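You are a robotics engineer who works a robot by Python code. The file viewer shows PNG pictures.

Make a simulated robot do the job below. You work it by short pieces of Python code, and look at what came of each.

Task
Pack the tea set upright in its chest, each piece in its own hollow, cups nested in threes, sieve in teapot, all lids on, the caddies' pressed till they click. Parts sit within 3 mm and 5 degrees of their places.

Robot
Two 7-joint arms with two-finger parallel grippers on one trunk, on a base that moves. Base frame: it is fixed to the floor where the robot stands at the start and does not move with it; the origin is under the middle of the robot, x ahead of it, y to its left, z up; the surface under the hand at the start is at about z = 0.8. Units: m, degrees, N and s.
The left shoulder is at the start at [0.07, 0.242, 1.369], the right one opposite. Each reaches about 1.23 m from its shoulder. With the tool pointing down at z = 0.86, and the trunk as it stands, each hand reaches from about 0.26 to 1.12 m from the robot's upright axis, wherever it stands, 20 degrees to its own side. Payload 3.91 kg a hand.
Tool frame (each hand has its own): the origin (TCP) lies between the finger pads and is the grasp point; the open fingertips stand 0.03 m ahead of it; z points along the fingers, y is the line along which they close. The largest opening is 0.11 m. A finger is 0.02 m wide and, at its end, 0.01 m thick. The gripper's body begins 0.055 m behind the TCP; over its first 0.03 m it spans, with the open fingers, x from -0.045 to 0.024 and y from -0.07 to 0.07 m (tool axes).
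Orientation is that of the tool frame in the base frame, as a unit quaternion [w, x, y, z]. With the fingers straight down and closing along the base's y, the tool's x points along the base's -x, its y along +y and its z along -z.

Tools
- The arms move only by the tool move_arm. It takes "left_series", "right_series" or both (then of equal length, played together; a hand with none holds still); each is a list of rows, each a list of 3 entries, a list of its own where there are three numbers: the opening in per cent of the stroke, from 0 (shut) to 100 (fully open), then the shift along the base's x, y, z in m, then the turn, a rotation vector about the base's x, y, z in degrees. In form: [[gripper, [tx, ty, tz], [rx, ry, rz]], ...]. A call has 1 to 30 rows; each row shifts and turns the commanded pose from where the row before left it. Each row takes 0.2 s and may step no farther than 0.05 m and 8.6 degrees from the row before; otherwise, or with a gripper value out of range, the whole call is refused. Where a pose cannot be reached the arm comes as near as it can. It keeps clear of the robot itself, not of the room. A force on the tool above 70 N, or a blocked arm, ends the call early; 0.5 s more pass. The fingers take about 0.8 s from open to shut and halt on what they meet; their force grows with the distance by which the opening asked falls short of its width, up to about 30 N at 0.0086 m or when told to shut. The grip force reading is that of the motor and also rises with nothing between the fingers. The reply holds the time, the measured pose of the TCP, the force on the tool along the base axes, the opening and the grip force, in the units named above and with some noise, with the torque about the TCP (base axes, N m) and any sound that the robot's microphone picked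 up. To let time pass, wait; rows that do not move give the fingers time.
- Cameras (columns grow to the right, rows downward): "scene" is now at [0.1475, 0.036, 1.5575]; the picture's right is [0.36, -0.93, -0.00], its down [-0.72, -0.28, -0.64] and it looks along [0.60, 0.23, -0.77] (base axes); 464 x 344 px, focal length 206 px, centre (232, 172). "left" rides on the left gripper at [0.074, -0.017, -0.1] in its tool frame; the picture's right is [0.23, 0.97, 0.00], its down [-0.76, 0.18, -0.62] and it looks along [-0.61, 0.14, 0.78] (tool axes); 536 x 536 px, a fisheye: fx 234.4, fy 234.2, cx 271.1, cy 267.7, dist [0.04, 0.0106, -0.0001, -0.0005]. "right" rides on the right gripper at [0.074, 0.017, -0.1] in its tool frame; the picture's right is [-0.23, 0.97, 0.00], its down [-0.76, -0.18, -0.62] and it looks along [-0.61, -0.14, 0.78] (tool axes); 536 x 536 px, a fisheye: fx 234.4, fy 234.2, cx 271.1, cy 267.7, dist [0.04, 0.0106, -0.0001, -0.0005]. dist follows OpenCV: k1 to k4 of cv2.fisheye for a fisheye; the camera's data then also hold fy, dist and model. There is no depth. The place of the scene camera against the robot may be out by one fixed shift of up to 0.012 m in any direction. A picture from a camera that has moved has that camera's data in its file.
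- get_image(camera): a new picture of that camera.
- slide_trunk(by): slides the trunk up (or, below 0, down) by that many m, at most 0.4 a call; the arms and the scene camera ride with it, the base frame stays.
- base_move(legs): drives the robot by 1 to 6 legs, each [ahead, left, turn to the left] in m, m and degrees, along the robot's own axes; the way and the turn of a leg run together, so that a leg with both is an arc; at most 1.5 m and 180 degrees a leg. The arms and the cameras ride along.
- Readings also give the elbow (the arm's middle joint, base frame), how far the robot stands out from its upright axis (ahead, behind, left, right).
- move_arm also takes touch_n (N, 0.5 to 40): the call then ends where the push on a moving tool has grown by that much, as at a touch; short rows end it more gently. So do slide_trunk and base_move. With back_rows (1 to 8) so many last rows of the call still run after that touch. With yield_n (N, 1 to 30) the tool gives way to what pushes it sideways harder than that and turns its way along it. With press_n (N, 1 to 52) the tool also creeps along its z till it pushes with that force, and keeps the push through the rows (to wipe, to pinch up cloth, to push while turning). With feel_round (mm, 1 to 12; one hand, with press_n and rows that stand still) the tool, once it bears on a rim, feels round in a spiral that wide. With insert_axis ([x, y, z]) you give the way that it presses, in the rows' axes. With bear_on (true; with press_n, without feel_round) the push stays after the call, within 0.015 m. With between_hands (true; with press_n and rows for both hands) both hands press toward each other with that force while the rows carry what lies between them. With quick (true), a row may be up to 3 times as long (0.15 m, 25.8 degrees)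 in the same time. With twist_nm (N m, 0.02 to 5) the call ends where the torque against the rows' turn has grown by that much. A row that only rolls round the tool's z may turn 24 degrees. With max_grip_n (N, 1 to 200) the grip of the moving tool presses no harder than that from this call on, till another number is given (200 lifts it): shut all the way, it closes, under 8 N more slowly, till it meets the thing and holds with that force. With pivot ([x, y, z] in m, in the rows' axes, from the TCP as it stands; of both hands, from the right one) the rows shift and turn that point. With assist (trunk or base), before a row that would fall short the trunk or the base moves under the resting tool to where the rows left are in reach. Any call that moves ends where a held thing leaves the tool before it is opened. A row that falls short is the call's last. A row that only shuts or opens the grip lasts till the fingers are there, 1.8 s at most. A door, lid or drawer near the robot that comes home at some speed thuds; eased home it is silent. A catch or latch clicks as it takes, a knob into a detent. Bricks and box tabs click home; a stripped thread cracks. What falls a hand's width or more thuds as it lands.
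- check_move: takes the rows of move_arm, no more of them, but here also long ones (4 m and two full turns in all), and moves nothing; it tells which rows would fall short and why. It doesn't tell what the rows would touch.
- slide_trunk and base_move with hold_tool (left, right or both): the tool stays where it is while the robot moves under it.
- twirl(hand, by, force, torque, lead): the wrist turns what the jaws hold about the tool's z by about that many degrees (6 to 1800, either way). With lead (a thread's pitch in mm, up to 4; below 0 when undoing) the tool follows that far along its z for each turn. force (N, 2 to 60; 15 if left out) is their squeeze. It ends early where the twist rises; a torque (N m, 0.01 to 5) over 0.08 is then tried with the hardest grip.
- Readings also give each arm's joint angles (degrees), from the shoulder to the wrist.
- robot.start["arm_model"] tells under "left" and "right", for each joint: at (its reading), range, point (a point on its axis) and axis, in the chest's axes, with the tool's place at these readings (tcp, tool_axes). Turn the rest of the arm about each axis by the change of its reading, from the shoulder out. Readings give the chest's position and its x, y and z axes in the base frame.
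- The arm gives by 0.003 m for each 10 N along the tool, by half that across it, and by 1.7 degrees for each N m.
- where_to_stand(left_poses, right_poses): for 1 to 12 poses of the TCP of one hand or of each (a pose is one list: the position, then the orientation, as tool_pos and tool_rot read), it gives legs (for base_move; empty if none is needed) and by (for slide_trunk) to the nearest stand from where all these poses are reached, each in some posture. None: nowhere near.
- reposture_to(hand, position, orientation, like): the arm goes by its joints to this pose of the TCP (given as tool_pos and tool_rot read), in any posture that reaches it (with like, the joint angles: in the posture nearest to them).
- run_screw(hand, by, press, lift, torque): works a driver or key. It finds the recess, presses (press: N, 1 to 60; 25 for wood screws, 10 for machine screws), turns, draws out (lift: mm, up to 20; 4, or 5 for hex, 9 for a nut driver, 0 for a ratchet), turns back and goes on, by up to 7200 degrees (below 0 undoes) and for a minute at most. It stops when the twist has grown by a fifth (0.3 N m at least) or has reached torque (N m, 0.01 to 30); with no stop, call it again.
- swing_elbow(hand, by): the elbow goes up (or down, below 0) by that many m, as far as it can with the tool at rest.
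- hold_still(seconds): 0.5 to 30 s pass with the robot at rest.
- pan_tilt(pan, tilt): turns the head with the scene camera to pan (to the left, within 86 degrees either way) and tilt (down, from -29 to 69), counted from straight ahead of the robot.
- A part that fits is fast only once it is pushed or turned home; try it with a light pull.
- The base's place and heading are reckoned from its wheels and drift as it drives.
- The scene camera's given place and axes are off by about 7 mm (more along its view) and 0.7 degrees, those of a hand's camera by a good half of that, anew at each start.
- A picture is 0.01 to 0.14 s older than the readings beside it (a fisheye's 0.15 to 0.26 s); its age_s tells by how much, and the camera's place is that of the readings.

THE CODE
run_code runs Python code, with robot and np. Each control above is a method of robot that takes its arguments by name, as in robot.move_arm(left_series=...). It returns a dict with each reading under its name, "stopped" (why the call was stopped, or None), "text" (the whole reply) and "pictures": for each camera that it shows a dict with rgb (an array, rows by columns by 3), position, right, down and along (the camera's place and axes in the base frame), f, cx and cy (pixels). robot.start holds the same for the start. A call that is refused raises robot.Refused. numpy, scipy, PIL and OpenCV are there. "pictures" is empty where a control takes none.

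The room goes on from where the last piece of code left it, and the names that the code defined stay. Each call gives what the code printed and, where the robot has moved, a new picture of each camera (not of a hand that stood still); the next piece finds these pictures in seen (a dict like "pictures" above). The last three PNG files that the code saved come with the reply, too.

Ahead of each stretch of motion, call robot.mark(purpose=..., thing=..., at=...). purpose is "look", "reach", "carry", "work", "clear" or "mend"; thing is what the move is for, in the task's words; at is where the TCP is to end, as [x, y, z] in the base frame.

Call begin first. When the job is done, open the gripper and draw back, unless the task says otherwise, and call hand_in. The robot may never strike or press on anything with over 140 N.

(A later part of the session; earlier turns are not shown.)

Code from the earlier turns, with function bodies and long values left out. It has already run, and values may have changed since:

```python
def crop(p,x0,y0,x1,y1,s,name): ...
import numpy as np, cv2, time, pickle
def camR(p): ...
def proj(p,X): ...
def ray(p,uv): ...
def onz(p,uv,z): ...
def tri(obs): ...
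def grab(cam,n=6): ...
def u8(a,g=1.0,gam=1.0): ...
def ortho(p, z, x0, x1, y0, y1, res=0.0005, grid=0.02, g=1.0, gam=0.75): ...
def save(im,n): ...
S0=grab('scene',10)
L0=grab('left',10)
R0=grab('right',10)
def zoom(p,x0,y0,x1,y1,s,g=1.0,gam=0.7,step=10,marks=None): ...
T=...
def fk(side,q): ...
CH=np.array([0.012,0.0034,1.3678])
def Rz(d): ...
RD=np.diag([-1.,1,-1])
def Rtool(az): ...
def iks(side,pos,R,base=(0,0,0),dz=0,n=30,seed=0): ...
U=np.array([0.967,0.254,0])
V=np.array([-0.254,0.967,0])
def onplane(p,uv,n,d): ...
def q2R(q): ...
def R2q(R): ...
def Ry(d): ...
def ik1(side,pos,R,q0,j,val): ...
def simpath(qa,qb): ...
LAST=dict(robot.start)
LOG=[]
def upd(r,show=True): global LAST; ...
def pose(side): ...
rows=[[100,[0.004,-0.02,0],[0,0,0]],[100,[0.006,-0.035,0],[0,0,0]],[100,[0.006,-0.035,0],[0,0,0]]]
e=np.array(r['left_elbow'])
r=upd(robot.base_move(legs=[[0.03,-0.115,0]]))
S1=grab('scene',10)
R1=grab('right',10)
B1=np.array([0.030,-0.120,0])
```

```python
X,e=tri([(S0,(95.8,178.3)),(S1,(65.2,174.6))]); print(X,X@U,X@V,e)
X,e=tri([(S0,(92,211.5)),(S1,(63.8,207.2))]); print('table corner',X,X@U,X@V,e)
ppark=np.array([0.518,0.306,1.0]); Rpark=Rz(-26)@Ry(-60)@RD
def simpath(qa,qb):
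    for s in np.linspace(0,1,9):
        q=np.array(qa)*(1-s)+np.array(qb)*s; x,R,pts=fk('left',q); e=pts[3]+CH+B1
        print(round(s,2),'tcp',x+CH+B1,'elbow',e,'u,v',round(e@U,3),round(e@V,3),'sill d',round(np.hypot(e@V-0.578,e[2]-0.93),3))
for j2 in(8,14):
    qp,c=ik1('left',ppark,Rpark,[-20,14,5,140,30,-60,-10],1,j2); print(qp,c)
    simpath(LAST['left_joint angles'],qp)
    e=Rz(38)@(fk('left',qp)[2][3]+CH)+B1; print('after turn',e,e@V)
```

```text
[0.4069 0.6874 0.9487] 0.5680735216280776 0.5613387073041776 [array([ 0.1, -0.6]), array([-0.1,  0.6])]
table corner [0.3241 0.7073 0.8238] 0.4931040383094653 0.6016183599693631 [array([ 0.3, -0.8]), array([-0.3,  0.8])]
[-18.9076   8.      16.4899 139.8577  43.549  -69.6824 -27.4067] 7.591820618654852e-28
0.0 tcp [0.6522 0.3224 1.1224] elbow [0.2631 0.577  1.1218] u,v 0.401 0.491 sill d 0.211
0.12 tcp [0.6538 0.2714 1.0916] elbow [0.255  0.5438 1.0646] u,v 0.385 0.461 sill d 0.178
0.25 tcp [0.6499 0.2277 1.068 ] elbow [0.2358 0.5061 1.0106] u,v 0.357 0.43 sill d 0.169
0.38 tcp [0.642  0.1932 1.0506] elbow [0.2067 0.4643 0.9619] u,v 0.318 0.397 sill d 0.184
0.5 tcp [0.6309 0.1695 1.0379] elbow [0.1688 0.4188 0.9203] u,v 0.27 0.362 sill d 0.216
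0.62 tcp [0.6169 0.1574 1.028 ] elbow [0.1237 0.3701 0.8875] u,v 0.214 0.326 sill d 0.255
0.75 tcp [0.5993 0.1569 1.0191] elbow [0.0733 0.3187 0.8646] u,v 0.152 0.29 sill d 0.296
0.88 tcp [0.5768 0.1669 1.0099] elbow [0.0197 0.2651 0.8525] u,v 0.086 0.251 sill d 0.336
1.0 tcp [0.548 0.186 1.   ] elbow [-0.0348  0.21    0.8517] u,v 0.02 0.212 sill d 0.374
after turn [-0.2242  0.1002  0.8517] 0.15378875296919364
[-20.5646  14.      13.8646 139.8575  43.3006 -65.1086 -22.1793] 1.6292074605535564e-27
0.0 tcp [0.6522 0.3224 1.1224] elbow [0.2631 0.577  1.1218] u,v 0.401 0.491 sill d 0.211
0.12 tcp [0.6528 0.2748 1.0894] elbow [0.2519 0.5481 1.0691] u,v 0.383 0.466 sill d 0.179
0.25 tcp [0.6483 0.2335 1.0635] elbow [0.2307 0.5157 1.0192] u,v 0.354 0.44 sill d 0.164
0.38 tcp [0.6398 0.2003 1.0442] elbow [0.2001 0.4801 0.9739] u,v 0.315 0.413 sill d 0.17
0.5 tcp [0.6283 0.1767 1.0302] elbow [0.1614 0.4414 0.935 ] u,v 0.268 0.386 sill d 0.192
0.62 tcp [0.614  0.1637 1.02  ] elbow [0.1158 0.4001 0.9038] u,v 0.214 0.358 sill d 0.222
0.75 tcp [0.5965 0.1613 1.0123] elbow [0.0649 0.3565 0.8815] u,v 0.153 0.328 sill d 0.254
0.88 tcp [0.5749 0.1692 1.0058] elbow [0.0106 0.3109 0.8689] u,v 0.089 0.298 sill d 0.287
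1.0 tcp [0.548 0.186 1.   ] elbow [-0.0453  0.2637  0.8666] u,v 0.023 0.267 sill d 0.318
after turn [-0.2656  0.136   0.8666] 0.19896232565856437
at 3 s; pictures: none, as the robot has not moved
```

```python
qp,c=ik1('left',ppark,Rpark,[-20,14,5,140,30,-60,-10],1,11)
robot.mark(purpose='clear',thing='left hand out of the way of the chest',at=[float(a) for a in ppark+B1])
r=upd(robot.reposture_to(hand='left',position=[float(a) for a in ppark+B1],orientation=R2q(Rpark),like=[float(a) for a in qp]))
```

```text
time_s: 7.2
left_tool_pos: [0.5472, 0.1862, 1.0009]
left_tool_rot: [0.485, 0.193, 0.846, -0.11]
left_wrist_force: [-0.6, -0.1, 0.3]
left_torque: [0.03, 0.02, 0.03]
left_opening: 0.1098
left_grip_force: 0.0
left_joint angles: [-25.3, 52.4, -2.2, 141.0, 25.9, -40.6, 21.6]
left_elbow: [-0.0101, 0.5546, 1.0552]
right_tool_pos: [0.8121, -0.2471, 1.0652]
right_tool_rot: [-0.001, 0.002, 1.0, 0.0]
right_wrist_force: [0.0, -0.3, -0.5]
right_torque: [0.01, -0.01, -0.02]
right_opening: 0.1101
right_grip_force: 0.0
right_joint angles: [61.0, 34.8, -62.6, 100.7, 67.9, -103.0, 57.5]
right_elbow: [0.5134, -0.6421, 1.161]
trunk travel left (down, up): [-0.813, 0.127]
robot x, y, heading: [0.0258, -0.1178, -0.1]
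stands out: [0.844, 0.27, 0.771, 0.618]
chest position: [0.0375, -0.1144, 1.369]
chest axes: [[1.0, -0.002, -0.0065], [0.002, 1.0, -0.0015], [0.0065, 0.0015, 1.0]]
head pan, tilt: [21.4, 49.7]
stops so far: 1
at 7 s; pictures: scene, right, left
```

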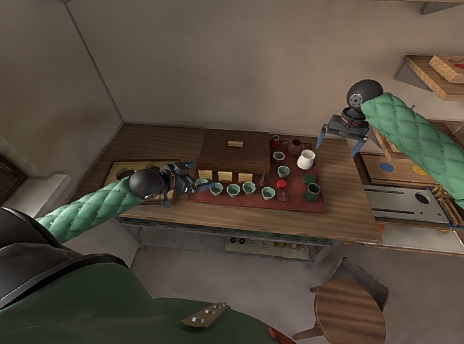

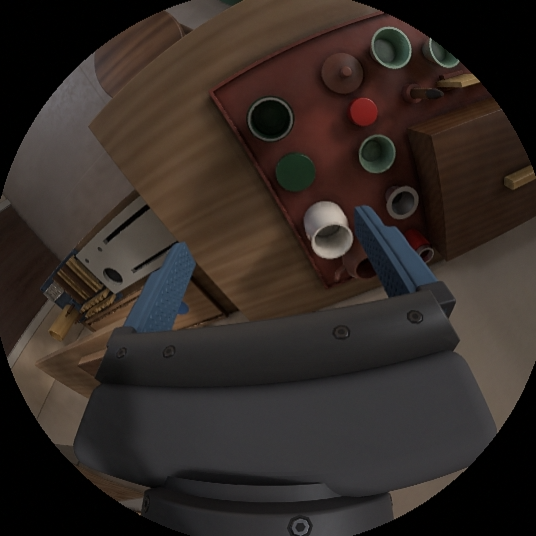

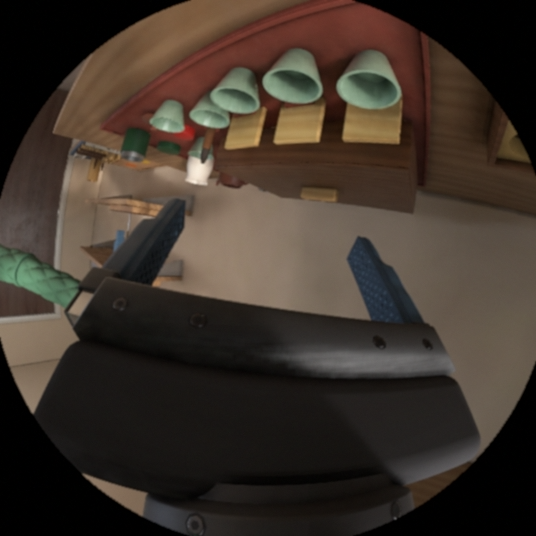

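```python
S2=grab('scene',8); L2=grab('left',8); R2=grab('right',8)
print(R1['position'],R2['position'],R1['along'],R2['along'])
a=cv2.cvtColor(R1['rgb'][40:200,220:400],cv2.COLOR_RGB2GRAY); b=cv2.cvtColor(R2['rgb'][40:200,220:400],cv2.COLOR_RGB2GRAY)
print('shift',cv2.phaseCorrelate(a,b,cv2.createHanningWindow(a.shape[::-1],cv2.CV_32F)))
X=onz(R1,np.array([310.,120]),0.83); print('pred',proj(R2,X)-[310,120])
robot.mark(purpose='clear',thing='left elbow clear of the window sill',at=[0.547,0.186,1.095])
r=upd(robot.slide_trunk(by=0.095),False); print(r['stopped'],r['left_elbow'])
if r['stopped'] is None:
    r=upd(robot.swing_elbow(hand='left',by=-0.2))
```

```text
[ 0.7389 -0.233   1.1651] [ 0.7381 -0.229   1.1648] [ 0.6044 -0.1442 -0.7836] [ 0.604  -0.1449 -0.7837]
shift ((3.0298101978320915, -1.2009026319412754), 0.9000203863779703)
pred [-2.1671  1.2757]
None [-0.0081, 0.5546, 1.1495]
time_s: 11.4
left_tool_pos: [0.5483, 0.184, 1.096]
left_tool_rot: [0.485, 0.194, 0.846, -0.11]
left_wrist_force: [0.1, -0.5, 0.0]
left_torque: [-0.03, -0.01, -0.01]
left_opening: 0.1098
left_grip_force: 0.1
left_joint angles: [-20.1, 11.8, 14.8, 141.0, 42.9, -66.9, -23.5]
left_elbow: [-0.0488, 0.2436, 0.954]
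right_tool_pos: [0.8134, -0.2482, 1.1599]
right_tool_rot: [-0.001, 0.002, 1.0, 0.0]
right_wrist_force: [-0.6, 0.1, 0.6]
right_torque: [-0.02, 0.01, -0.03]
right_opening: 0.1101
right_grip_force: 0.0
right_joint angles: [60.9, 34.7, -62.4, 100.7, 67.8, -103.3, 57.5]
right_elbow: [0.5098, -0.6412, 1.2503]
trunk travel left (down, up): [-0.908, 0.032]
robot x, y, heading: [0.0258, -0.1178, -0.1]
stands out: [0.844, 0.27, 0.44, 0.619]
chest position: [0.0389, -0.1169, 1.4631]
chest axes: [[1.0, -0.002, -0.0065], [0.002, 1.0, 0.0008], [0.0065, -0.0008, 1.0]]
head pan, tilt: [21.4, 49.7]
stops so far: 1
at 11 s; pictures: scene, right, left
```

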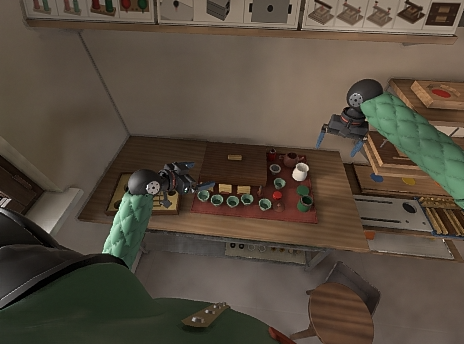

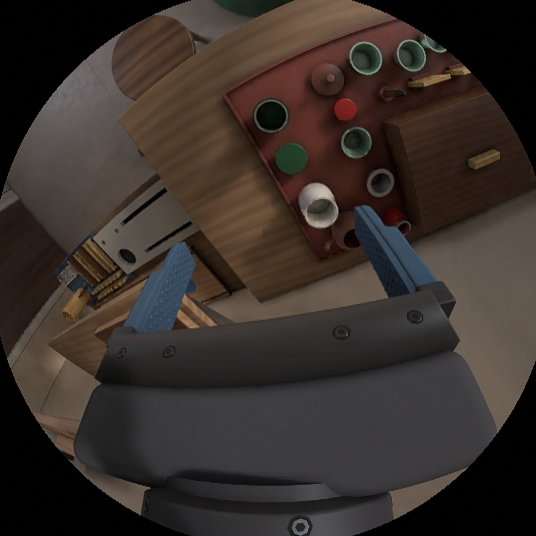

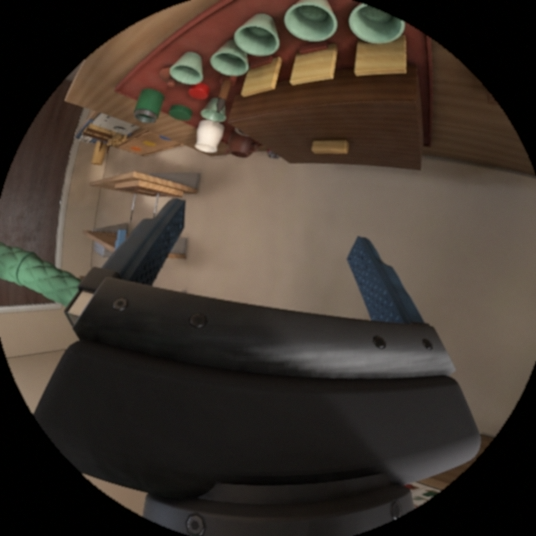

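```python
S3=grab('scene',8); L3=grab('left',8); R3=grab('right',8)
save(zoom(S3,0,0,464,150,2.8,step=20,gam=0.6),'a.png')
save(zoom(S2,0,0,464,150,2.8,step=20,gam=0.6),'b.png')
save(zoom(L3,70,120,250,300,5,step=20,gam=0.6),'c.png')
def shift(p,q,y0,y1,x0,x1):
    a=cv2.cvtColor(p['rgb'][y0:y1,x0:x1],cv2.COLOR_RGB2GRAY); b=cv2.cvtColor(q['rgb'][y0:y1,x0:x1],cv2.COLOR_RGB2GRAY)
    s=cv2.phaseCorrelate(a,b,cv2.createHanningWindow(a.shape[::-1],cv2.CV_32F))[0]
    c=np.array([(x0+x1)/2,(y0+y1)/2]); return np.array(s),proj(q,onz(p,c,0.83))-c
print(shift(S1,S2,135,215,240,330))
```

```text
(array([0.2814, 0.048 ]), array([0.5395, 0.2012]))
at 11 s; pictures: a.png, b.png, c.png
```

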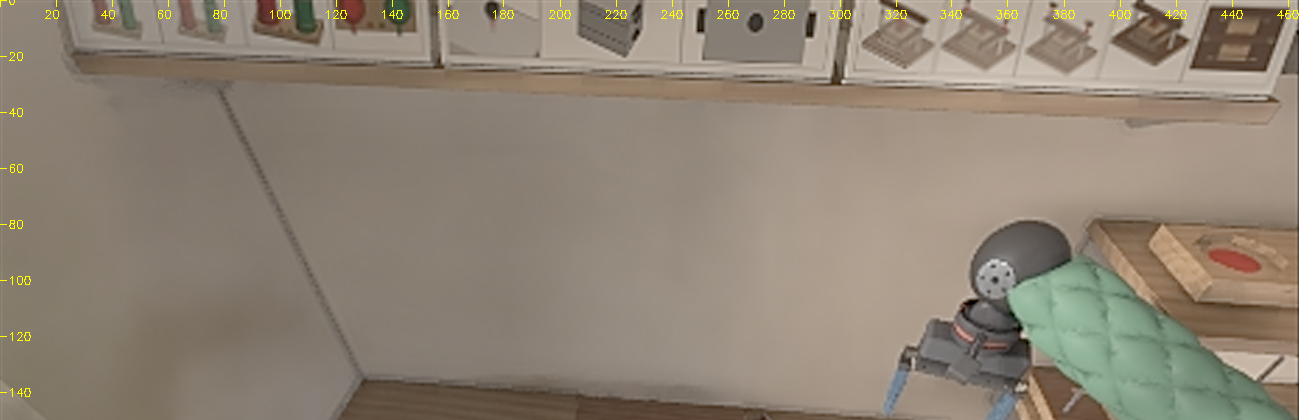

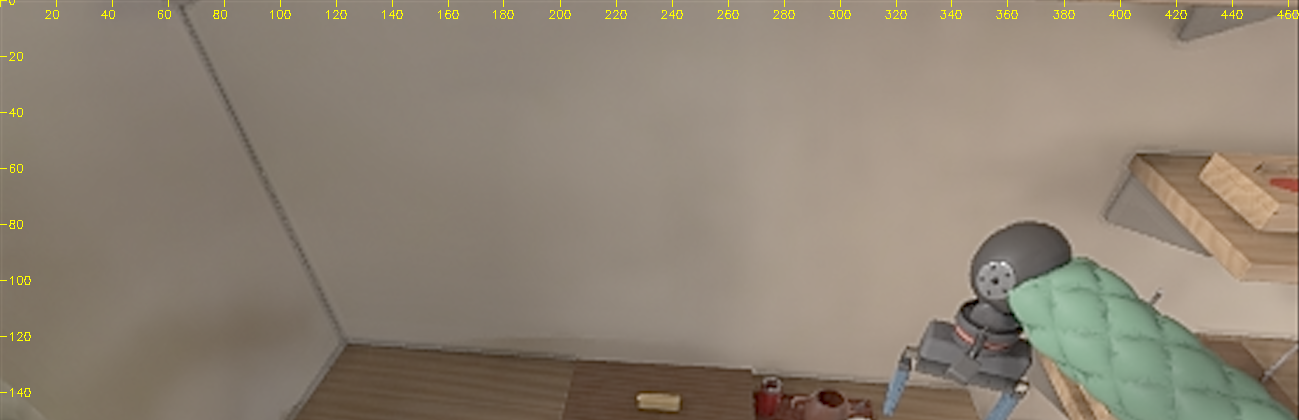

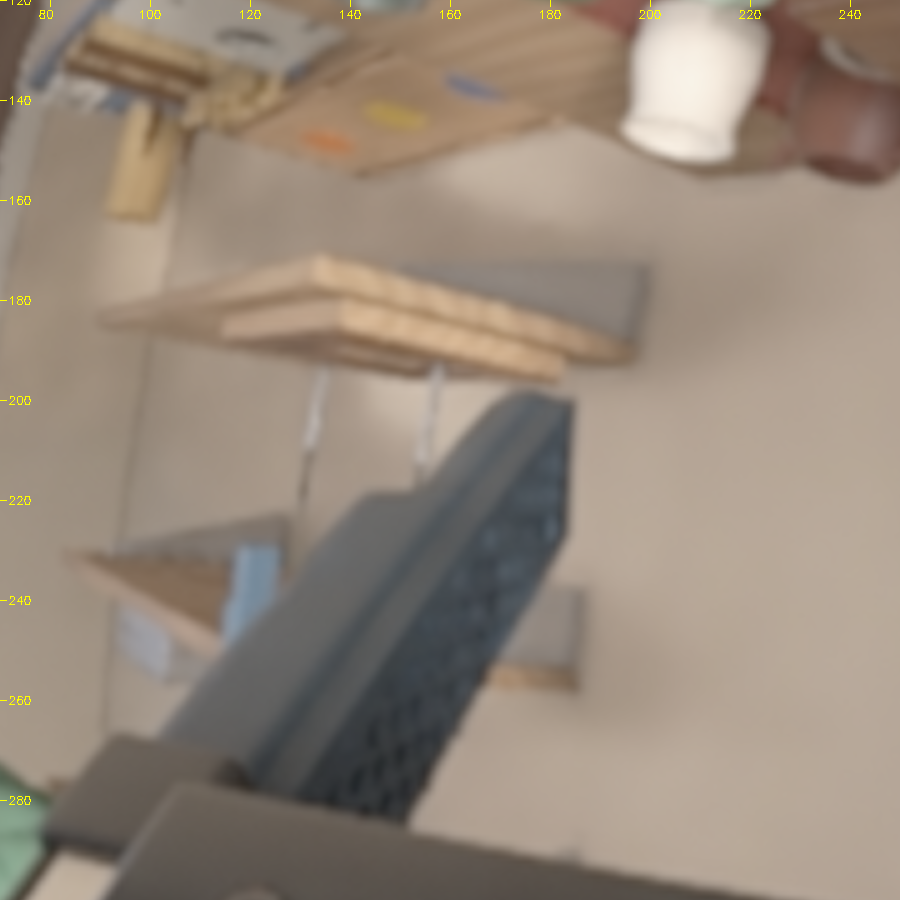

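```python
for nm,o in {'bracket up':[(S2,(422,14.5)),(S3,(403,44.5)),(L3,(186.5,238))],'low shelf wall':[(S2,(406,55)),(S3,(391.5,78.5)),(L3,(197,192))],'low shelf front':[(S2,(448,94)),(L3,(134,176))]}.items():
    X,e=tri(o); print(nm,X,'u,v',X@U,X@V,e)
X=onplane(L3,np.array([185,254.]),U,1.087); print('upper shelf underside at wall',X)
for z in(X[2],X[2]-0.02):
    Y=onz(S3,[[452,44],[240,36],[28,26]],z); print(Y,Y@U)
```

```text
bracket up [ 1.3775 -0.4532  1.2676] u,v 1.2168970589180061 -0.7881160268631516 [array([-1.3, 19.8]), array([ 2.4, 13.7]), array([11.4, 23.5])]
low shelf wall [ 1.476  -0.5112  1.0637] u,v 1.2974191719973163 -0.8692765793679758 [array([-3.8, 20.5]), array([-0.5, 14. ]), array([ 9.7, 29.2])]
low shelf front [ 1.1075 -0.6094  1.0363] u,v 0.9161433425500976 -0.870550254325654 [array([-10.9,  31.9]), array([ 8.2, 27.2])]
upper shelf underside at wall [ 1.2364 -0.4274  1.2229]
[[ 1.8259 -0.7654  1.2229]
 [ 1.5292  0.391   1.2229]
 [ 1.2097  1.7937  1.2229]] [1.5712 1.5781 1.6253]
[[ 1.9027 -0.797   1.2029]
 [ 1.5922  0.4132  1.2029]
 [ 1.2578  1.8811  1.2029]] [1.6374 1.6446 1.6941]
at 11 s; pictures: none, as the robot has not moved
```

```python
for nm,o in {'bracket up':[(S2,(422,14.5)),(S3,(403,44.5))],'low shelf wall':[(S2,(406,55)),(S3,(391.5,78.5)),(L3,(185,258))]}.items():
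    X,e=tri(o); print(nm,X,'u,v',X@U,X@V,e)
X=onplane(S2,np.array([422,14.5]),U,1.087); print('bracket bottom',X,X@V)
X=onplane(S2,np.array([424,2.]),U,1.087); print('bracket near top',X,X@V)
vb=X@V
Y=onplane(S3,np.array([452,44.]),V,vb-0.02); print('front bottom right end',Y,Y@U)
Y=onplane(S3,np.array([28,26.]),V,0.63); print('front bottom left end',Y,Y@U)
Z=onplane(S2,np.array([406,55.]),U,1.087); Y=onz(S2,np.array([448,94.]),Z[2]); print('low shelf',Z,Z@V,Y,Y@U,Y@V)
```

```text
bracket up [ 1.2255 -0.3747  1.3605] u,v 1.0898957563030178 -0.6735645251355523 [array([-0.4, -0.1]), array([0.3, 0.1])]
low shelf wall [ 1.2104 -0.3978  1.2376] u,v 1.069425457124808 -0.6921161507377475 [array([0.7, 0.3]), array([-0.1,  0.8]), array([0.9, 0.9])]
bracket bottom [ 1.2226 -0.3751  1.3609] -0.6732876499482932
bracket near top [ 1.2186 -0.3596  1.3944] -0.6572943250385394
front bottom right end [ 1.0184 -0.4329  1.4332] 0.8748486638116297
front bottom left end [0.6785 0.8297 1.4436] 0.8668398172643031
low shelf [ 1.2294 -0.4007  1.2325] -0.6997636912132155 [ 0.9475 -0.4774  1.2325] 0.7949695062231815 -0.7022603197128716
at 11 s; pictures: none, as the robot has not moved
```

```python
robot.mark(purpose='reach',thing='tea set and chest',at=[0.70,0.30,1.16])
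r=upd(robot.base_move(legs=[[-0.012,0.056,37]]),False); print(r['stopped'])
r=upd(robot.pan_tilt(pan=-13,tilt=52))
def settle(n=3,t=0.5):
    rs=[upd(robot.hold_still(seconds=t),False) for i in range(n)]
    return rs
rs=settle(4)
for r in rs: print(r['right_tool_pos'],r['right_tool_rot'],r['left_tool_pos'],r['left_tool_rot'],r['robot x, y, heading'],r['chest position'],r['right_wrist_force'])
```

```text
None
time_s: 15.2
left_tool_pos: [0.2368, 0.4837, 1.0959]
left_tool_rot: [0.496, -0.082, 0.863, 0.047]
left_wrist_force: [0.0, 0.2, -0.5]
left_torque: [-0.03, 0.02, 0.0]
left_opening: 0.1098
left_grip_force: 0.1
left_joint angles: [-20.1, 11.8, 14.8, 141.0, 42.8, -66.9, -23.4]
left_elbow: [-0.2784, 0.1765, 0.9529]
right_tool_pos: [0.7067, 0.2941, 1.159]
right_tool_rot: [-0.001, -0.314, 0.949, -0.001]
right_wrist_force: [-0.4, -0.6, -0.7]
right_torque: [0.01, 0.03, 0.03]
right_opening: 0.1101
right_grip_force: 0.1
right_joint angles: [60.9, 34.7, -62.4, 100.7, 67.8, -103.3, 57.5]
right_elbow: [0.6988, -0.1998, 1.2505]
trunk travel left (down, up): [-0.909, 0.031]
robot x, y, heading: [-0.0026, -0.067, 36.6]
stands out: [0.844, 0.27, 0.441, 0.619]
chest position: [0.0078, -0.0617, 1.4629]
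chest axes: [[0.8026, 0.5965, -0.0063], [-0.5965, 0.8026, 0.0001], [0.0052, 0.0037, 1.0]]
head pan, tilt: [-12.9, 52.1]
stops so far: 1
[0.7067, 0.2941, 1.159] [-0.001, -0.314, 0.949, -0.001] [0.2368, 0.4837, 1.0959] [0.496, -0.082, 0.863, 0.047] [-0.0026, -0.067, 36.6] [0.0078, -0.0617, 1.4629] [-0.3, 0.3, 0.5]
[0.7066, 0.2941, 1.159] [-0.001, -0.314, 0.949, -0.001] [0.2368, 0.4838, 1.0959] [0.496, -0.082, 0.863, 0.047] [-0.0026, -0.067, 36.6] [0.0078, -0.0616, 1.4629] [-0.2, 0.7, -0.3]
[0.7067, 0.2941, 1.159] [-0.001, -0.314, 0.949, -0.001] [0.2368, 0.4838, 1.0959] [0.496, -0.082, 0.863, 0.047] [-0.0026, -0.067, 36.6] [0.0078, -0.0617, 1.4629] [0.6, 0.5, -0.2]
[0.7066, 0.2941, 1.159] [-0.001, -0.314, 0.949, -0.001] [0.2368, 0.4837, 1.0959] [0.496, -0.082, 0.863, 0.047] [-0.0026, -0.067, 36.6] [0.0078, -0.0617, 1.4629] [0.0, 0.4, -0.5]
at 17 s; pictures: scene, right, left
```

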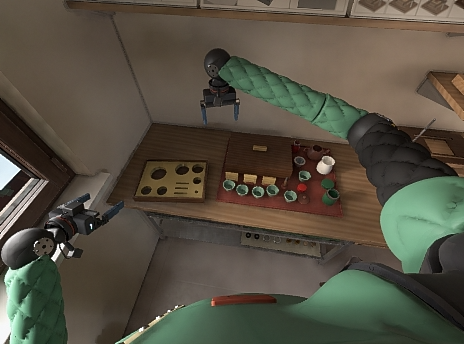

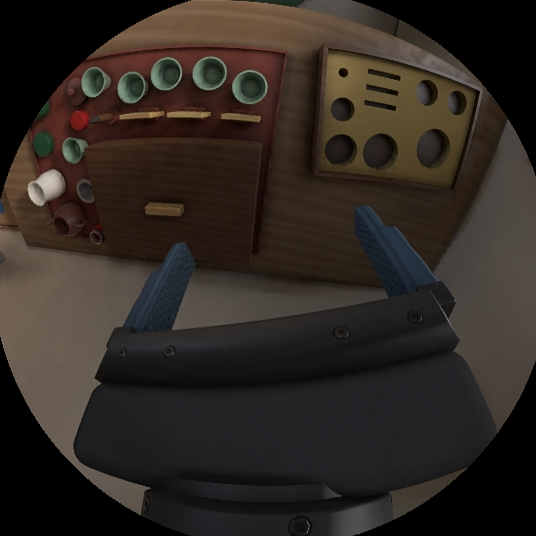

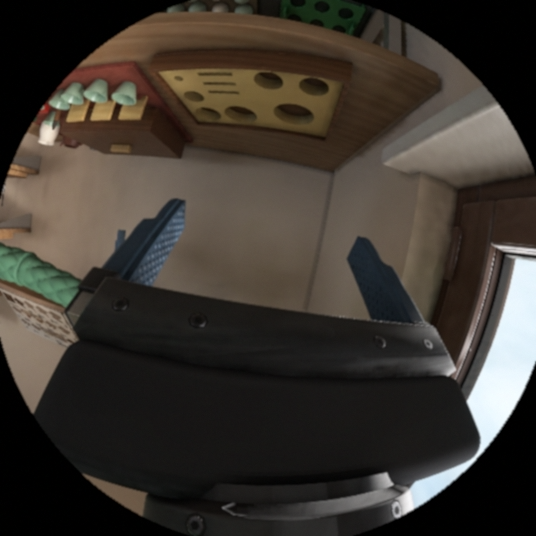

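```python
S4=grab('scene',10); L4=grab('left',10); R4=grab('right',10)
save(zoom(R4,20,35,300,270,4.6),'a.png')
save(zoom(R4,300,35,500,200,6.4),'b.png')
save(zoom(L4,140,35,370,150,5.6),'c.png')
pickle.dump({k:globals()[k] for k in 'S0 L0 R0 S1 L1 R1 S2 L2 R2 S3 L3 R3 S4 L4 R4'.split()},open('views0.pkl','wb'))
for p,side in((R4,'right'),(L4,'left')):
    x,R=pose(side); print(R.T@(p['position']-x)); print(R.T@camR(p))
```

```text
[ 0.0738  0.0179 -0.1011]
[[-0.2268 -0.7616 -0.6071]
 [ 0.9739 -0.1771 -0.1417]
 [ 0.0004 -0.6234  0.7819]]
[ 0.0762 -0.0169 -0.099 ]
[[ 0.2271 -0.761  -0.6077]
 [ 0.9739  0.1766  0.1427]
 [-0.0013 -0.6242  0.7813]]
at 17 s; pictures: a.png, b.png, c.png
```

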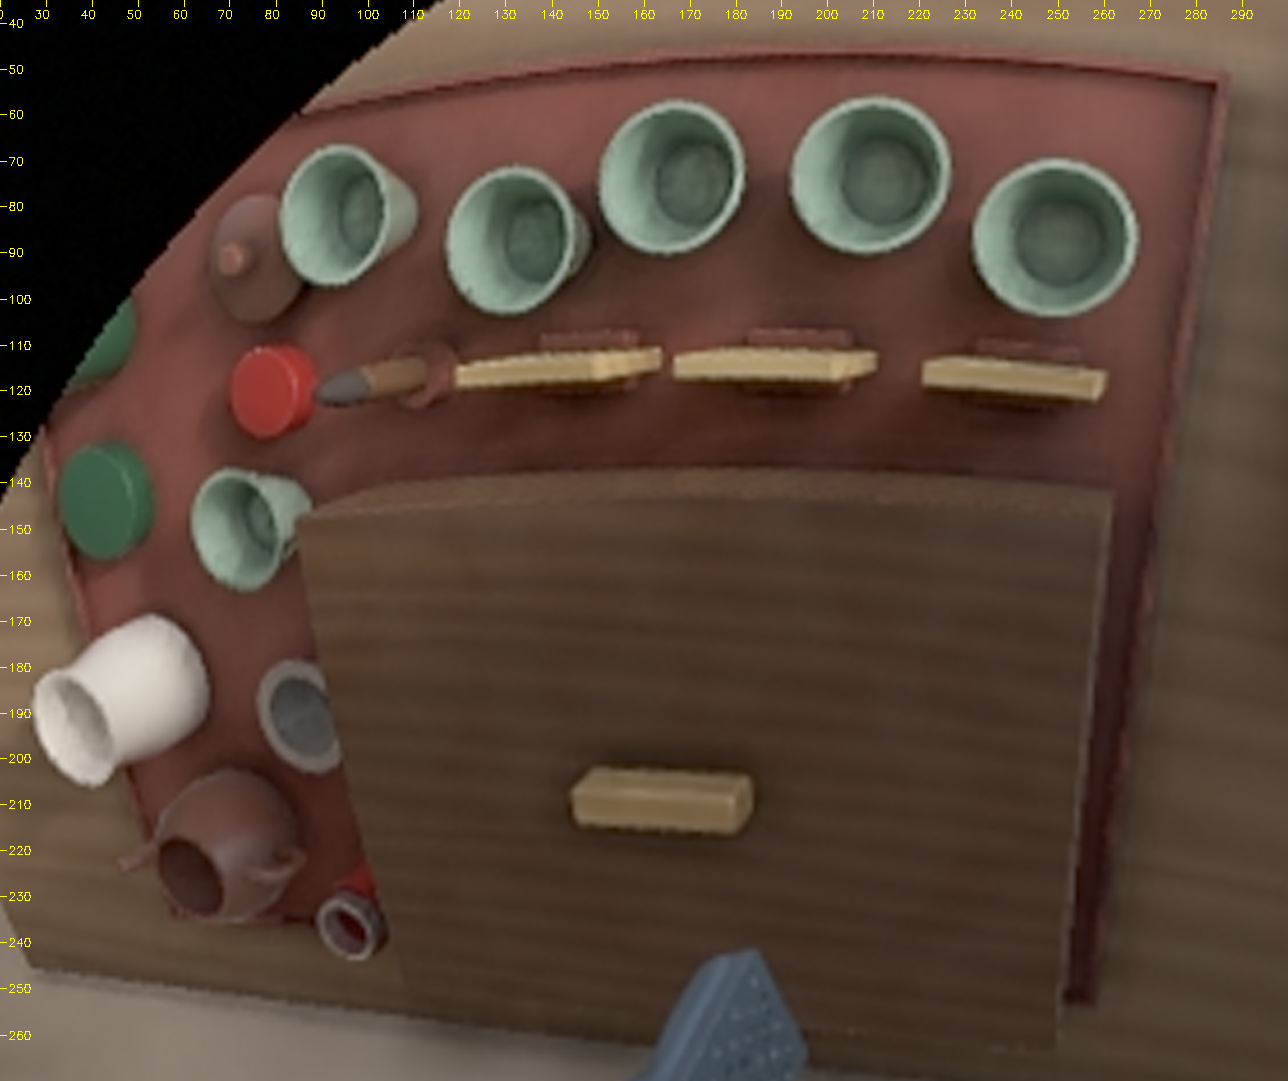

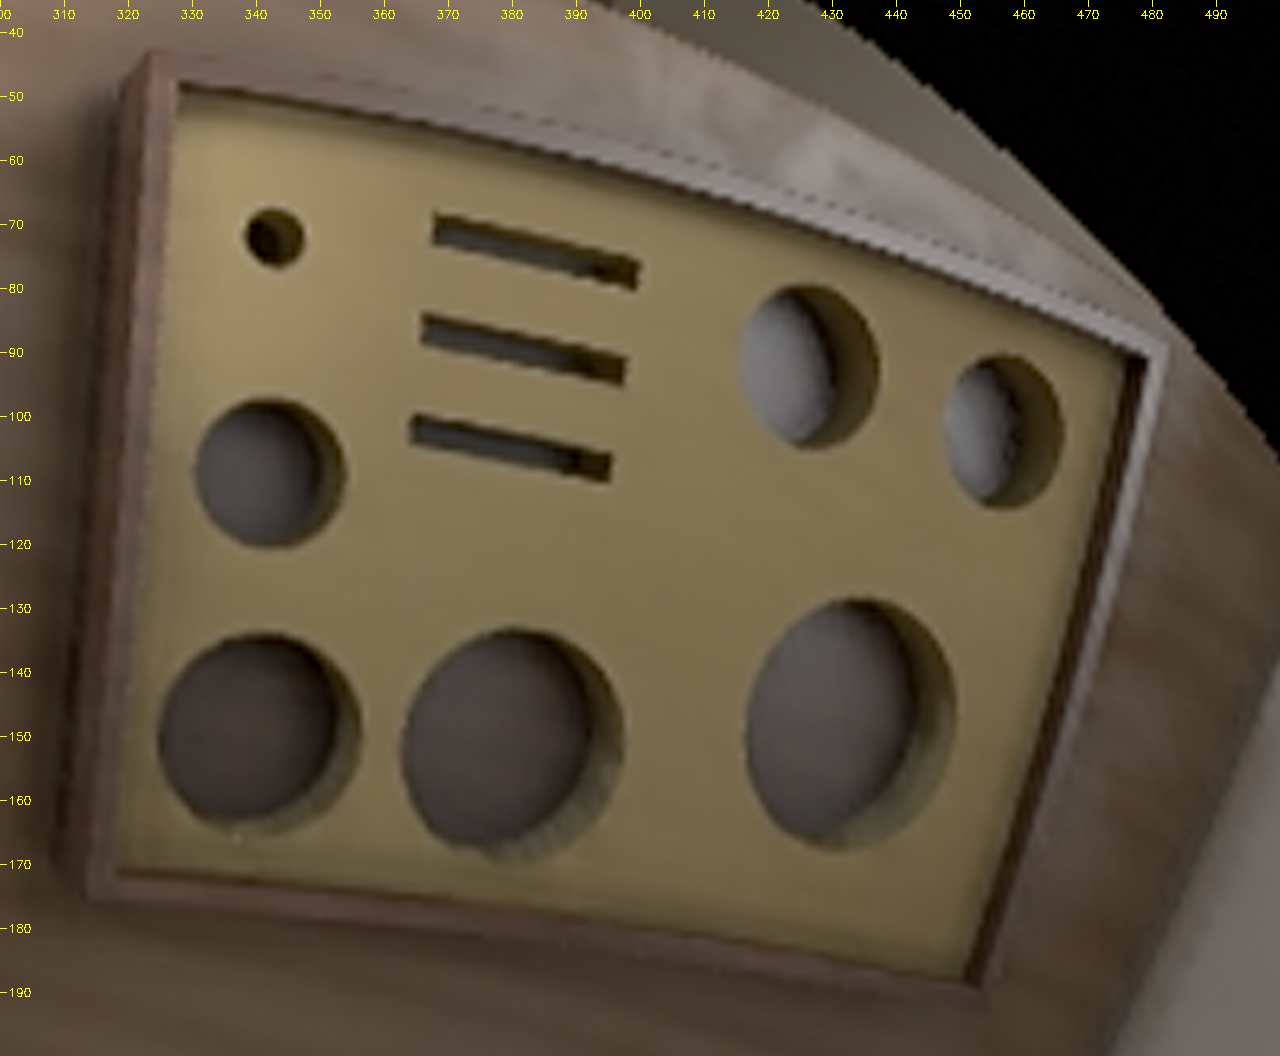

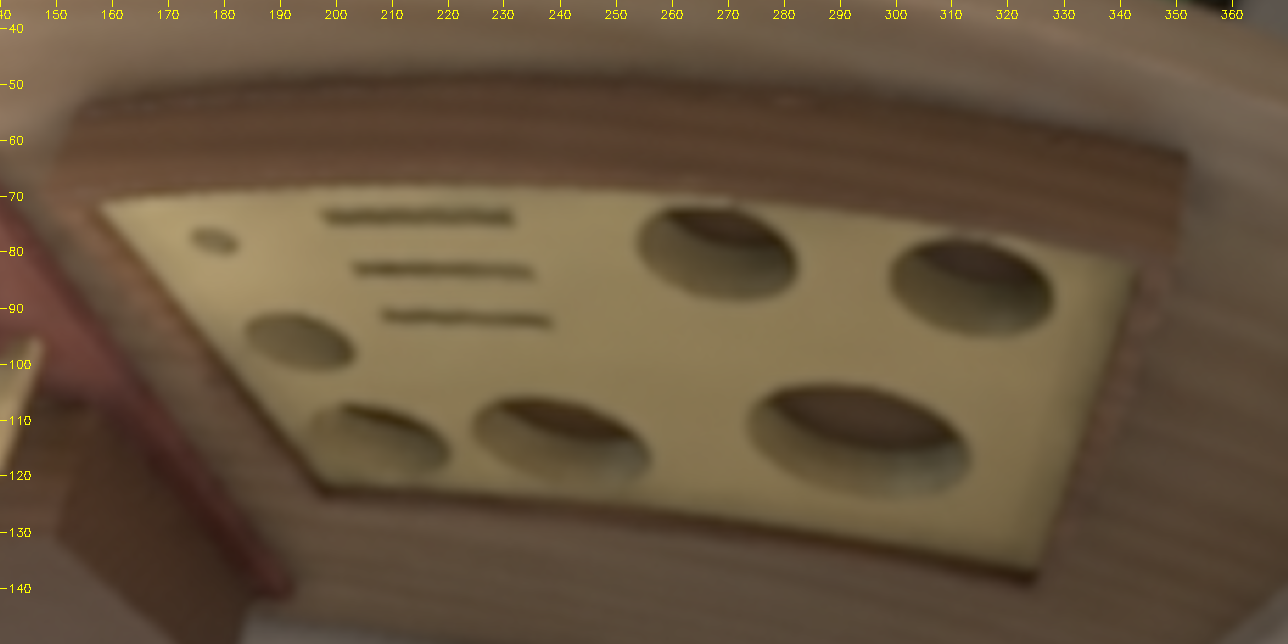

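```python
import scipy.sparse as sp, scipy.sparse.linalg as spl
P={}; PRI={}     # parameters, priors (mean, sigma)
def par(n,v,s=None):
    P[n]=float(v)
    if s is not None: PRI[n]=(float(v),s)
VW={}
def addview(n,p,epoch=2,sp_=0.001,sr=0.12):
    VW[n]=dict(p=p,cam=p['cam'],epoch=epoch,R=camR(p),t=np.array(p['position'],float))
    for i in range(6): par(f'{n}.{i}',0,sp_ if i<3 else np.radians(sr))
for c in('left','right'):
    for i in range(6): par(f'm{c}.{i}',0,0.003 if i<3 else np.radians(0.5))
for i in range(6): par(f'mscene.{i}',0,0.01 if i<3 else np.radians(0.7))
for e in(0,1):
    par(f'e{e}.0',0,0.004); par(f'e{e}.1',0,0.004); par(f'e{e}.2',0,np.radians(0.5))
def vnames(n):
    v=VW[n]; a=[f'{n}.{i}' for i in range(6)]+[f"m{v['cam']}.{i}" for i in range(6)]
    if v['epoch']!=2: a+=[f"e{v['epoch']}.{i}" for i in range(3)]
    return a
def rv(w):
    return cv2.Rodrigues(np.asarray(w,float))[0]
def vpose(n,Q=None):
    Q=P if Q is None else Q; v=VW[n]; m=[Q[f"m{v['cam']}.{i}"] for i in range(6)]; d=[Q[f'{n}.{i}'] for i in range(6)]
    R=v['R']@rv(m[3:]); t=v['t']+v['R']@m[:3]
    R=rv(d[3:])@R; t=t+d[:3]
    if v['epoch']!=2:
        e=[Q[f"e{v['epoch']}.{i}"] for i in range(3)]; Re=rv([0,0,e[2]]); R=Re@R; t=Re@t+[e[0],e[1],0]
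    return R,t
def pc(p,c):
    if p.get('model')=='fisheye':
        r=np.hypot(c[...,0],c[...,1]); th=np.arctan2(r,c[...,2]); k=p['dist']; t2=th*th
        s=th*(1+t2*(k[0]+t2*(k[1]+t2*(k[2]+t2*k[3]))))/np.maximum(r,1e-12)
        return np.stack([p['f']*c[...,0]*s+p['cx']+P.get('cx'+p['cam'],0),p['fy']*c[...,1]*s+p['cy']+P.get('cy'+p['cam'],0)],-1)
    return np.stack([p['f']*c[...,0]/c[...,2]+p['cx'],p['f']*c[...,1]/c[...,2]+p['cy']],-1)
def vproj(n,X,Rt=None):
    R,t=vpose(n) if Rt is None else Rt
    return pc(VW[n]['p'],(np.asarray(X,float)-t)@R)
def cp(n):
    R,t=vpose(n); q=dict(VW[n]['p']); q.update(position=t,right=R[:,0],down=R[:,1],along=R[:,2]); return q
# observation blocks: dict(view, names, fn(Q,Rt)->3D points, uv, nrm (or None), sig)
def blockres(b,Rt=None):
    Rt=vpose(b['view']) if Rt is None else Rt
    d=pc(VW[b['view']]['p'],(b['fn'](P,Rt)-Rt[1])@Rt[0])-b['uv']
    return d.ravel() if b['nrm'] is None else (d*b['nrm']).sum(1)
def solve(blocks,free=None,iters=5,c=0.6,verbose=True,cov=False):
    names=[]
    for b in blocks:
        for k in b['names']+vnames(b['view']):
            if (free is None or free(k)) and k not in names: names.append(k)
    ix={k:i for i,k in enumerate(names)}; N=len(names)
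    for it in range(iters):
        H=np.zeros((N,N)); g=np.zeros(N); tot=[]; cache={}
        for b in blocks:
            n=b['view']
            if n not in cache:
                base=vpose(n); pert={}
                for k in vnames(n):
                    if k in ix: P[k]+=1e-6; pert[k]=vpose(n); P[k]-=1e-6
                cache[n]=(base,pert)
            base,pert=cache[n]; r=blockres(b,base); J=[]; I=[]
            for k,Rt in pert.items():
                if k in b['names']: continue
                J.append((blockres(b,Rt)-r)/1e-6); I.append(ix[k])
            for k in b['names']:
                if k in ix:
                    P[k]+=1e-6; J.append((blockres(b,pert.get(k,base))-r)/1e-6); P[k]-=1e-6; I.append(ix[k])
            tot.append(r)
            if not I: continue
            J=np.array(J).T; cc=b.get('c',c); w=b.get('w',1)/(b['sig']**2)/(1+(r/cc)**2)**b.get('pw',1)
            H[np.ix_(I,I)]+=J.T@(J*w[:,None]); g[I]+=J.T@(w*r)
        for k,i in ix.items():
            if k in PRI: m,s=PRI[k]; H[i,i]+=1/s**2; g[i]+=(P[k]-m)/s**2
            else: H[i,i]+=1.0
        dx=-np.linalg.solve(H,g)
        for k,i in ix.items(): P[k]+=dx[i]
        if np.abs(dx).max()<2e-6: break
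    tot=np.concatenate(tot)
    if verbose: print('n',len(tot),'med',np.round(np.median(np.abs(tot)),3),'rms<1.5',np.round(np.sqrt(np.mean(tot[np.abs(tot)<1.5]**2)),3),'frac>1',np.round(np.mean(np.abs(tot)>1),3))
    if cov:
        C=np.linalg.inv(H); return {k:np.sqrt(C[i,i]) for k,i in ix.items()}
addview('S0',S0,0); addview('L0',L0,0); addview('R0',R0,0); addview('R4',R4); addview('L4',L4)
nm={id(S0):'S0',id(L0):'L0',id(R0):'R0'}
PT={k:[(nm[id(p)],uv) for p,uv in o] for k,o in T.items()}
for k,uv in dict(cup1=(249.3,86.7),cup2=(209.3,73),cup3=(166.1,73.5),cup4=(131.3,87.2),cup5=(93,81.5),cup6=(72.2,150),redlid=(77.6,120.2),greenlid=(41.3,144.1),knob=(70,91),pitcher=(36.3,193.3),sieve=(86.7,190.7),teapot=(61.3,225.2),redcad=(95.4,236.5),brushtip=(89.6,120.7),lidcornerNR=(84.8,147.2),lidcornerNL=(261.7,146.3),trayNL=(287,50.9),co3TR=(119.3,117),co3TL=(150,115.4),brushhole=(343,72.2),slot1=(383.8,74.2),slot2=(381.9,89.7),slot3=(379.8,105),hred=(342.2,109.1),hgreen=(340.6,149.8),hpit=(380.2,151.4),hpot=(433,148.1),hB=(426.6,92.3),hA=(456.7,102.3),chestNR=(324.2,43.1),chestNL=(482.5,88.4),chestFR=(313.8,174.8),chestFL=(453.9,191.7)).items(): PT.setdefault(k,[]).append(('R4',uv))
for k,uv in dict(brushhole=(178.2,78),slot1=(214.6,73.8),slot2=(219.3,83.2),slot3=(223.2,91.8),hred=(193.6,96.1),hgreen=(207.9,114.1),hpit=(240.2,114.3),hpot=(293.4,113.8),hB=(268,79.8),hA=(313.6,86.3)).items(): PT[k].append(('L4',uv))
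for k,uv in dict(hred=(225.3,116),hgreen=(239.6,158.8),hpit=(287.8,147.5),hpot=(357.5,123.8),hB=(325,59.5),hA=(373,58.5)).items(): PT[k].append(('L0',uv))
def ptblocks(PT):
    B=[]
    for k,o in PT.items():
        ns=[f'pt{k}.{i}' for i in range(3)]
        if ns[0] not in P:
            X,_=tri([(cp(v),uv) for v,uv in o])
            for a,x in zip(ns,X): par(a,x)
        for v,uv in o: B.append(dict(view=v,names=ns,fn=(lambda Q,Rt,ns=ns:np.array([[Q[a] for a in ns]])),uv=np.array([uv],float),nrm=None,sig=0.6,c=2.0,f=k))
    return B
PB=ptblocks(PT); sd=solve(PB,iters=25,cov=True)
def show(pre,n=6,sd=None):
    v=np.array([P[f'{pre}.{i}'] for i in range(n)]); k=3 if n==6 else 2
    print(pre,np.round(v[:k]*1000,2),np.round(np.degrees(v[k:]),2),'' if sd is None else ('+-',np.round([sd[f'{pre}.{i}']*(1000 if i<k else 57.3) for i in range(n)],2)))
for a in('mleft','mright','mscene'): show(a,6,sd)
show('e0',3,sd)
for a in VW: show(a)
def pt(k): return np.array([P[f'pt{k}.{i}'] for i in range(3)])
for k in PT: print(k,pt(k),[(b['view'],np.round(blockres(b),1).tolist()) for b in PB if b['f']==k])
```

```text
n 240 med 0.144 rms<1.5 0.297 frac>1 0.008
mleft [-0.89  1.49  0.47] [0.1  0.15 0.15] ('+-', array([2.41, 2.29, 2.02, 0.29, 0.24, 0.23]))
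mright [ 1.07 -2.34 -0.19] [-0.24  0.13 -0.17] ('+-', array([2.44, 2.34, 2.11, 0.3 , 0.23, 0.23]))
mscene [  4.33   2.24 -13.37] [-0.51  0.45 -0.5 ] ('+-', array([5.14, 5.85, 4.38, 0.38, 0.32, 0.26]))
e0 [ 0.41 -1.24] [-0.02] ('+-', array([2.34, 2.24, 0.19]))
S0 [-0.08 -0.08  0.09] [-0.02  0.01  0.  ] 
L0 [ 0.24 -0.13  0.15] [ 0.   -0.02  0.  ] 
R0 [-0.13  0.13 -0.1 ] [-0.   -0.    0.02] 
R4 [-0.06 -0.   -0.05] [ 0.01 -0.01 -0.01] 
L4 [ 0.03  0.08 -0.1 ] [0.   0.03 0.01] 
brushhole [0.5265 0.3452 0.8268] [('S0', [0.3, 0.1]), ('L0', [0.2, -0.0]), ('R4', [-0.2, -0.2]), ('L4', [0.1, 0.2])]
slot1 [0.4894 0.4092 0.8263] [('S0', [0.2, 0.1]), ('L0', [0.1, -0.0]), ('R4', [0.1, 0.1]), ('L4', [-0.2, -0.1])]
slot2 [0.5154 0.42   0.8261] [('S0', [0.2, 0.0]), ('L0', [0.2, -0.0]), ('R4', [0.1, 0.1]), ('L4', [-0.2, -0.1])]
slot3 [0.5413 0.4307 0.8263] [('S0', [0.3, 0.0]), ('L0', [0.0, -0.0]), ('R4', [0.1, 0.1]), ('L4', [-0.0, -0.0])]
cup1 [0.6184 0.2193 0.8414] [('S0', [0.2, 0.2]), ('L0', [-0.1, -0.0]), ('R4', [0.2, 0.1])]
cup2 [0.6185 0.1502 0.8421] [('S0', [0.1, 0.0]), ('L0', [-0.0, 0.1]), ('R4', [0.1, -0.1])]
cup3 [0.6389 0.079  0.8414] [('S0', [0.3, 0.1]), ('L0', [-0.1, -0.2]), ('R0', [0.1, 0.1]), ('R4', [0.1, 0.1])]
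cup4 [0.675  0.0209 0.8421] [('S0', [0.2, -0.0]), ('L0', [0.1, -0.2]), ('R0', [0.1, 0.2]), ('R4', [-0.1, -0.2])]
cup5 [ 0.6788 -0.0637  0.8422] [('S0', [0.1, -0.0]), ('R0', [0.0, -0.0]), ('R4', [0.0, 0.0])]
cup6 [ 0.822  -0.0991  0.8411] [('S0', [-0.0, -0.2]), ('R0', [-0.0, 0.1]), ('R4', [0.1, -0.2])]
redlid [ 0.763  -0.1061  0.8241] [('S0', [0.2, -0.4]), ('R0', [0.1, -0.1]), ('L0', [0.9, -0.1]), ('R4', [-0.7, -0.1])]
greenlid [ 0.8355 -0.2161  0.8233] [('S0', [-0.1, 0.1]), ('R0', [0.1, 0.2]), ('L0', [0.2, 0.1]), ('R4', [-0.2, -0.3])]
knob [ 0.7058 -0.1262  0.832 ] [('S0', [0.7, -0.1]), ('R0', [0.1, -0.2]), ('R4', [0.2, 0.2])]
greencad [ 0.7511 -0.2348  0.8665] [('S0', [-0.1, 0.0]), ('R0', [-0.0, 0.0])]
redcad [ 0.9999 -0.0139  0.8694] [('S0', [0.6, 0.2]), ('R0', [0.0, -0.7]), ('L0', [0.0, 0.6]), ('R4', [-0.1, 0.3])]
sieve [ 0.9059 -0.0559  0.8411] [('S0', [-0.0, 0.2]), ('R0', [0.1, 0.2]), ('R4', [0.0, -0.3])]
pitcher [ 0.9319 -0.184   0.8781] [('S0', [0.1, 0.1]), ('R0', [0.1, 0.1]), ('L0', [0.2, -0.6]), ('R4', [-0.3, 0.2])]
teapot [ 1.0058 -0.1208  0.8659] [('S0', [-0.4, -0.2]), ('R0', [-0.0, 0.5]), ('L0', [-0.1, -0.6]), ('R4', [0.2, -0.2])]
brushtip [ 0.7402 -0.0233  0.8878] [('S0', [-0.9, -0.1]), ('R0', [-0.2, -0.2]), ('L0', [0.2, 0.3]), ('R4', [-0.2, -0.0])]
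lidcornerNR [ 0.7946 -0.0344  0.878 ] [('S0', [-0.3, 0.3]), ('R0', [-0.2, -0.2]), ('L0', [-0.9, 0.2]), ('R4', [0.6, 0.6])]
lidcornerNRb [ 0.7934 -0.0362  0.8209] [('S0', [-0.1, -0.1]), ('R0', [-0.1, -0.0])]
lidcornerNL [0.6991 0.2759 0.8778] [('S0', [-0.6, -0.1]), ('L0', [-0.2, -0.7]), ('R4', [-0.2, 0.7])]
trayNR [ 0.6925 -0.311   0.804 ] [('S0', [0.2, -0.0]), ('R0', [0.1, -0.0])]
trayNL [0.5329 0.2485 0.8018] [('S0', [0.0, 0.3]), ('L0', [-0.3, -0.4]), ('R4', [0.1, 0.7])]
co3TR [0.7264 0.0248 0.868 ] [('S0', [-0.5, 0.3]), ('R0', [-0.0, 0.0]), ('L0', [-0.0, 0.3]), ('R4', [-0.0, -0.1])]
co3TL [0.7101 0.0823 0.8658] [('S0', [0.7, 0.4]), ('R0', [-0.0, -0.1]), ('L0', [-0.1, 1.0]), ('R4', [0.5, -0.5])]
chestNR [0.501  0.2943 0.8357] [('S0', [-1.1, -0.8]), ('L0', [0.2, -0.4]), ('R4', [-0.8, 0.1])]
chestFR [0.7129 0.3823 0.8398] [('S0', [-0.4, -0.6]), ('L0', [0.2, -0.1]), ('R4', [-0.3, -0.2])]
chestFL [0.5872 0.6871 0.8318] [('S0', [0.1, 0.2]), ('L0', [-0.1, -0.4]), ('R4', [0.1, 0.6])]
chestNL [0.3744 0.5958 0.835 ] [('S0', [-0.3, 0.0]), ('L0', [-0.2, 0.1]), ('R4', [0.2, 0.0])]
hred [0.584  0.3742 0.8265] [('R4', [-0.2, -0.2]), ('L4', [0.1, 0.1]), ('L0', [0.1, 0.1])]
hgreen [0.6487 0.408  0.8283] [('R4', [0.5, -0.6]), ('L4', [0.0, -0.3]), ('L0', [-0.2, 0.8])]
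hpit [0.6134 0.4781 0.8272] [('R4', [0.4, -0.1]), ('L4', [0.1, -0.2]), ('L0', [-0.3, 0.2])]
hpot [0.5441 0.5746 0.8259] [('R4', [-0.0, -0.2]), ('L4', [-0.1, -0.0]), ('L0', [0.1, 0.1])]
hB [0.4653 0.4967 0.8256] [('R4', [-0.3, -0.3]), ('L4', [0.3, 0.3]), ('L0', [-0.0, -0.0])]
hA [0.4367 0.5651 0.8259] [('R4', [-0.1, -0.1]), ('L4', [-0.0, 0.0]), ('L0', [0.1, 0.0])]
at 17 s; pictures: none, as the robot has not moved
```

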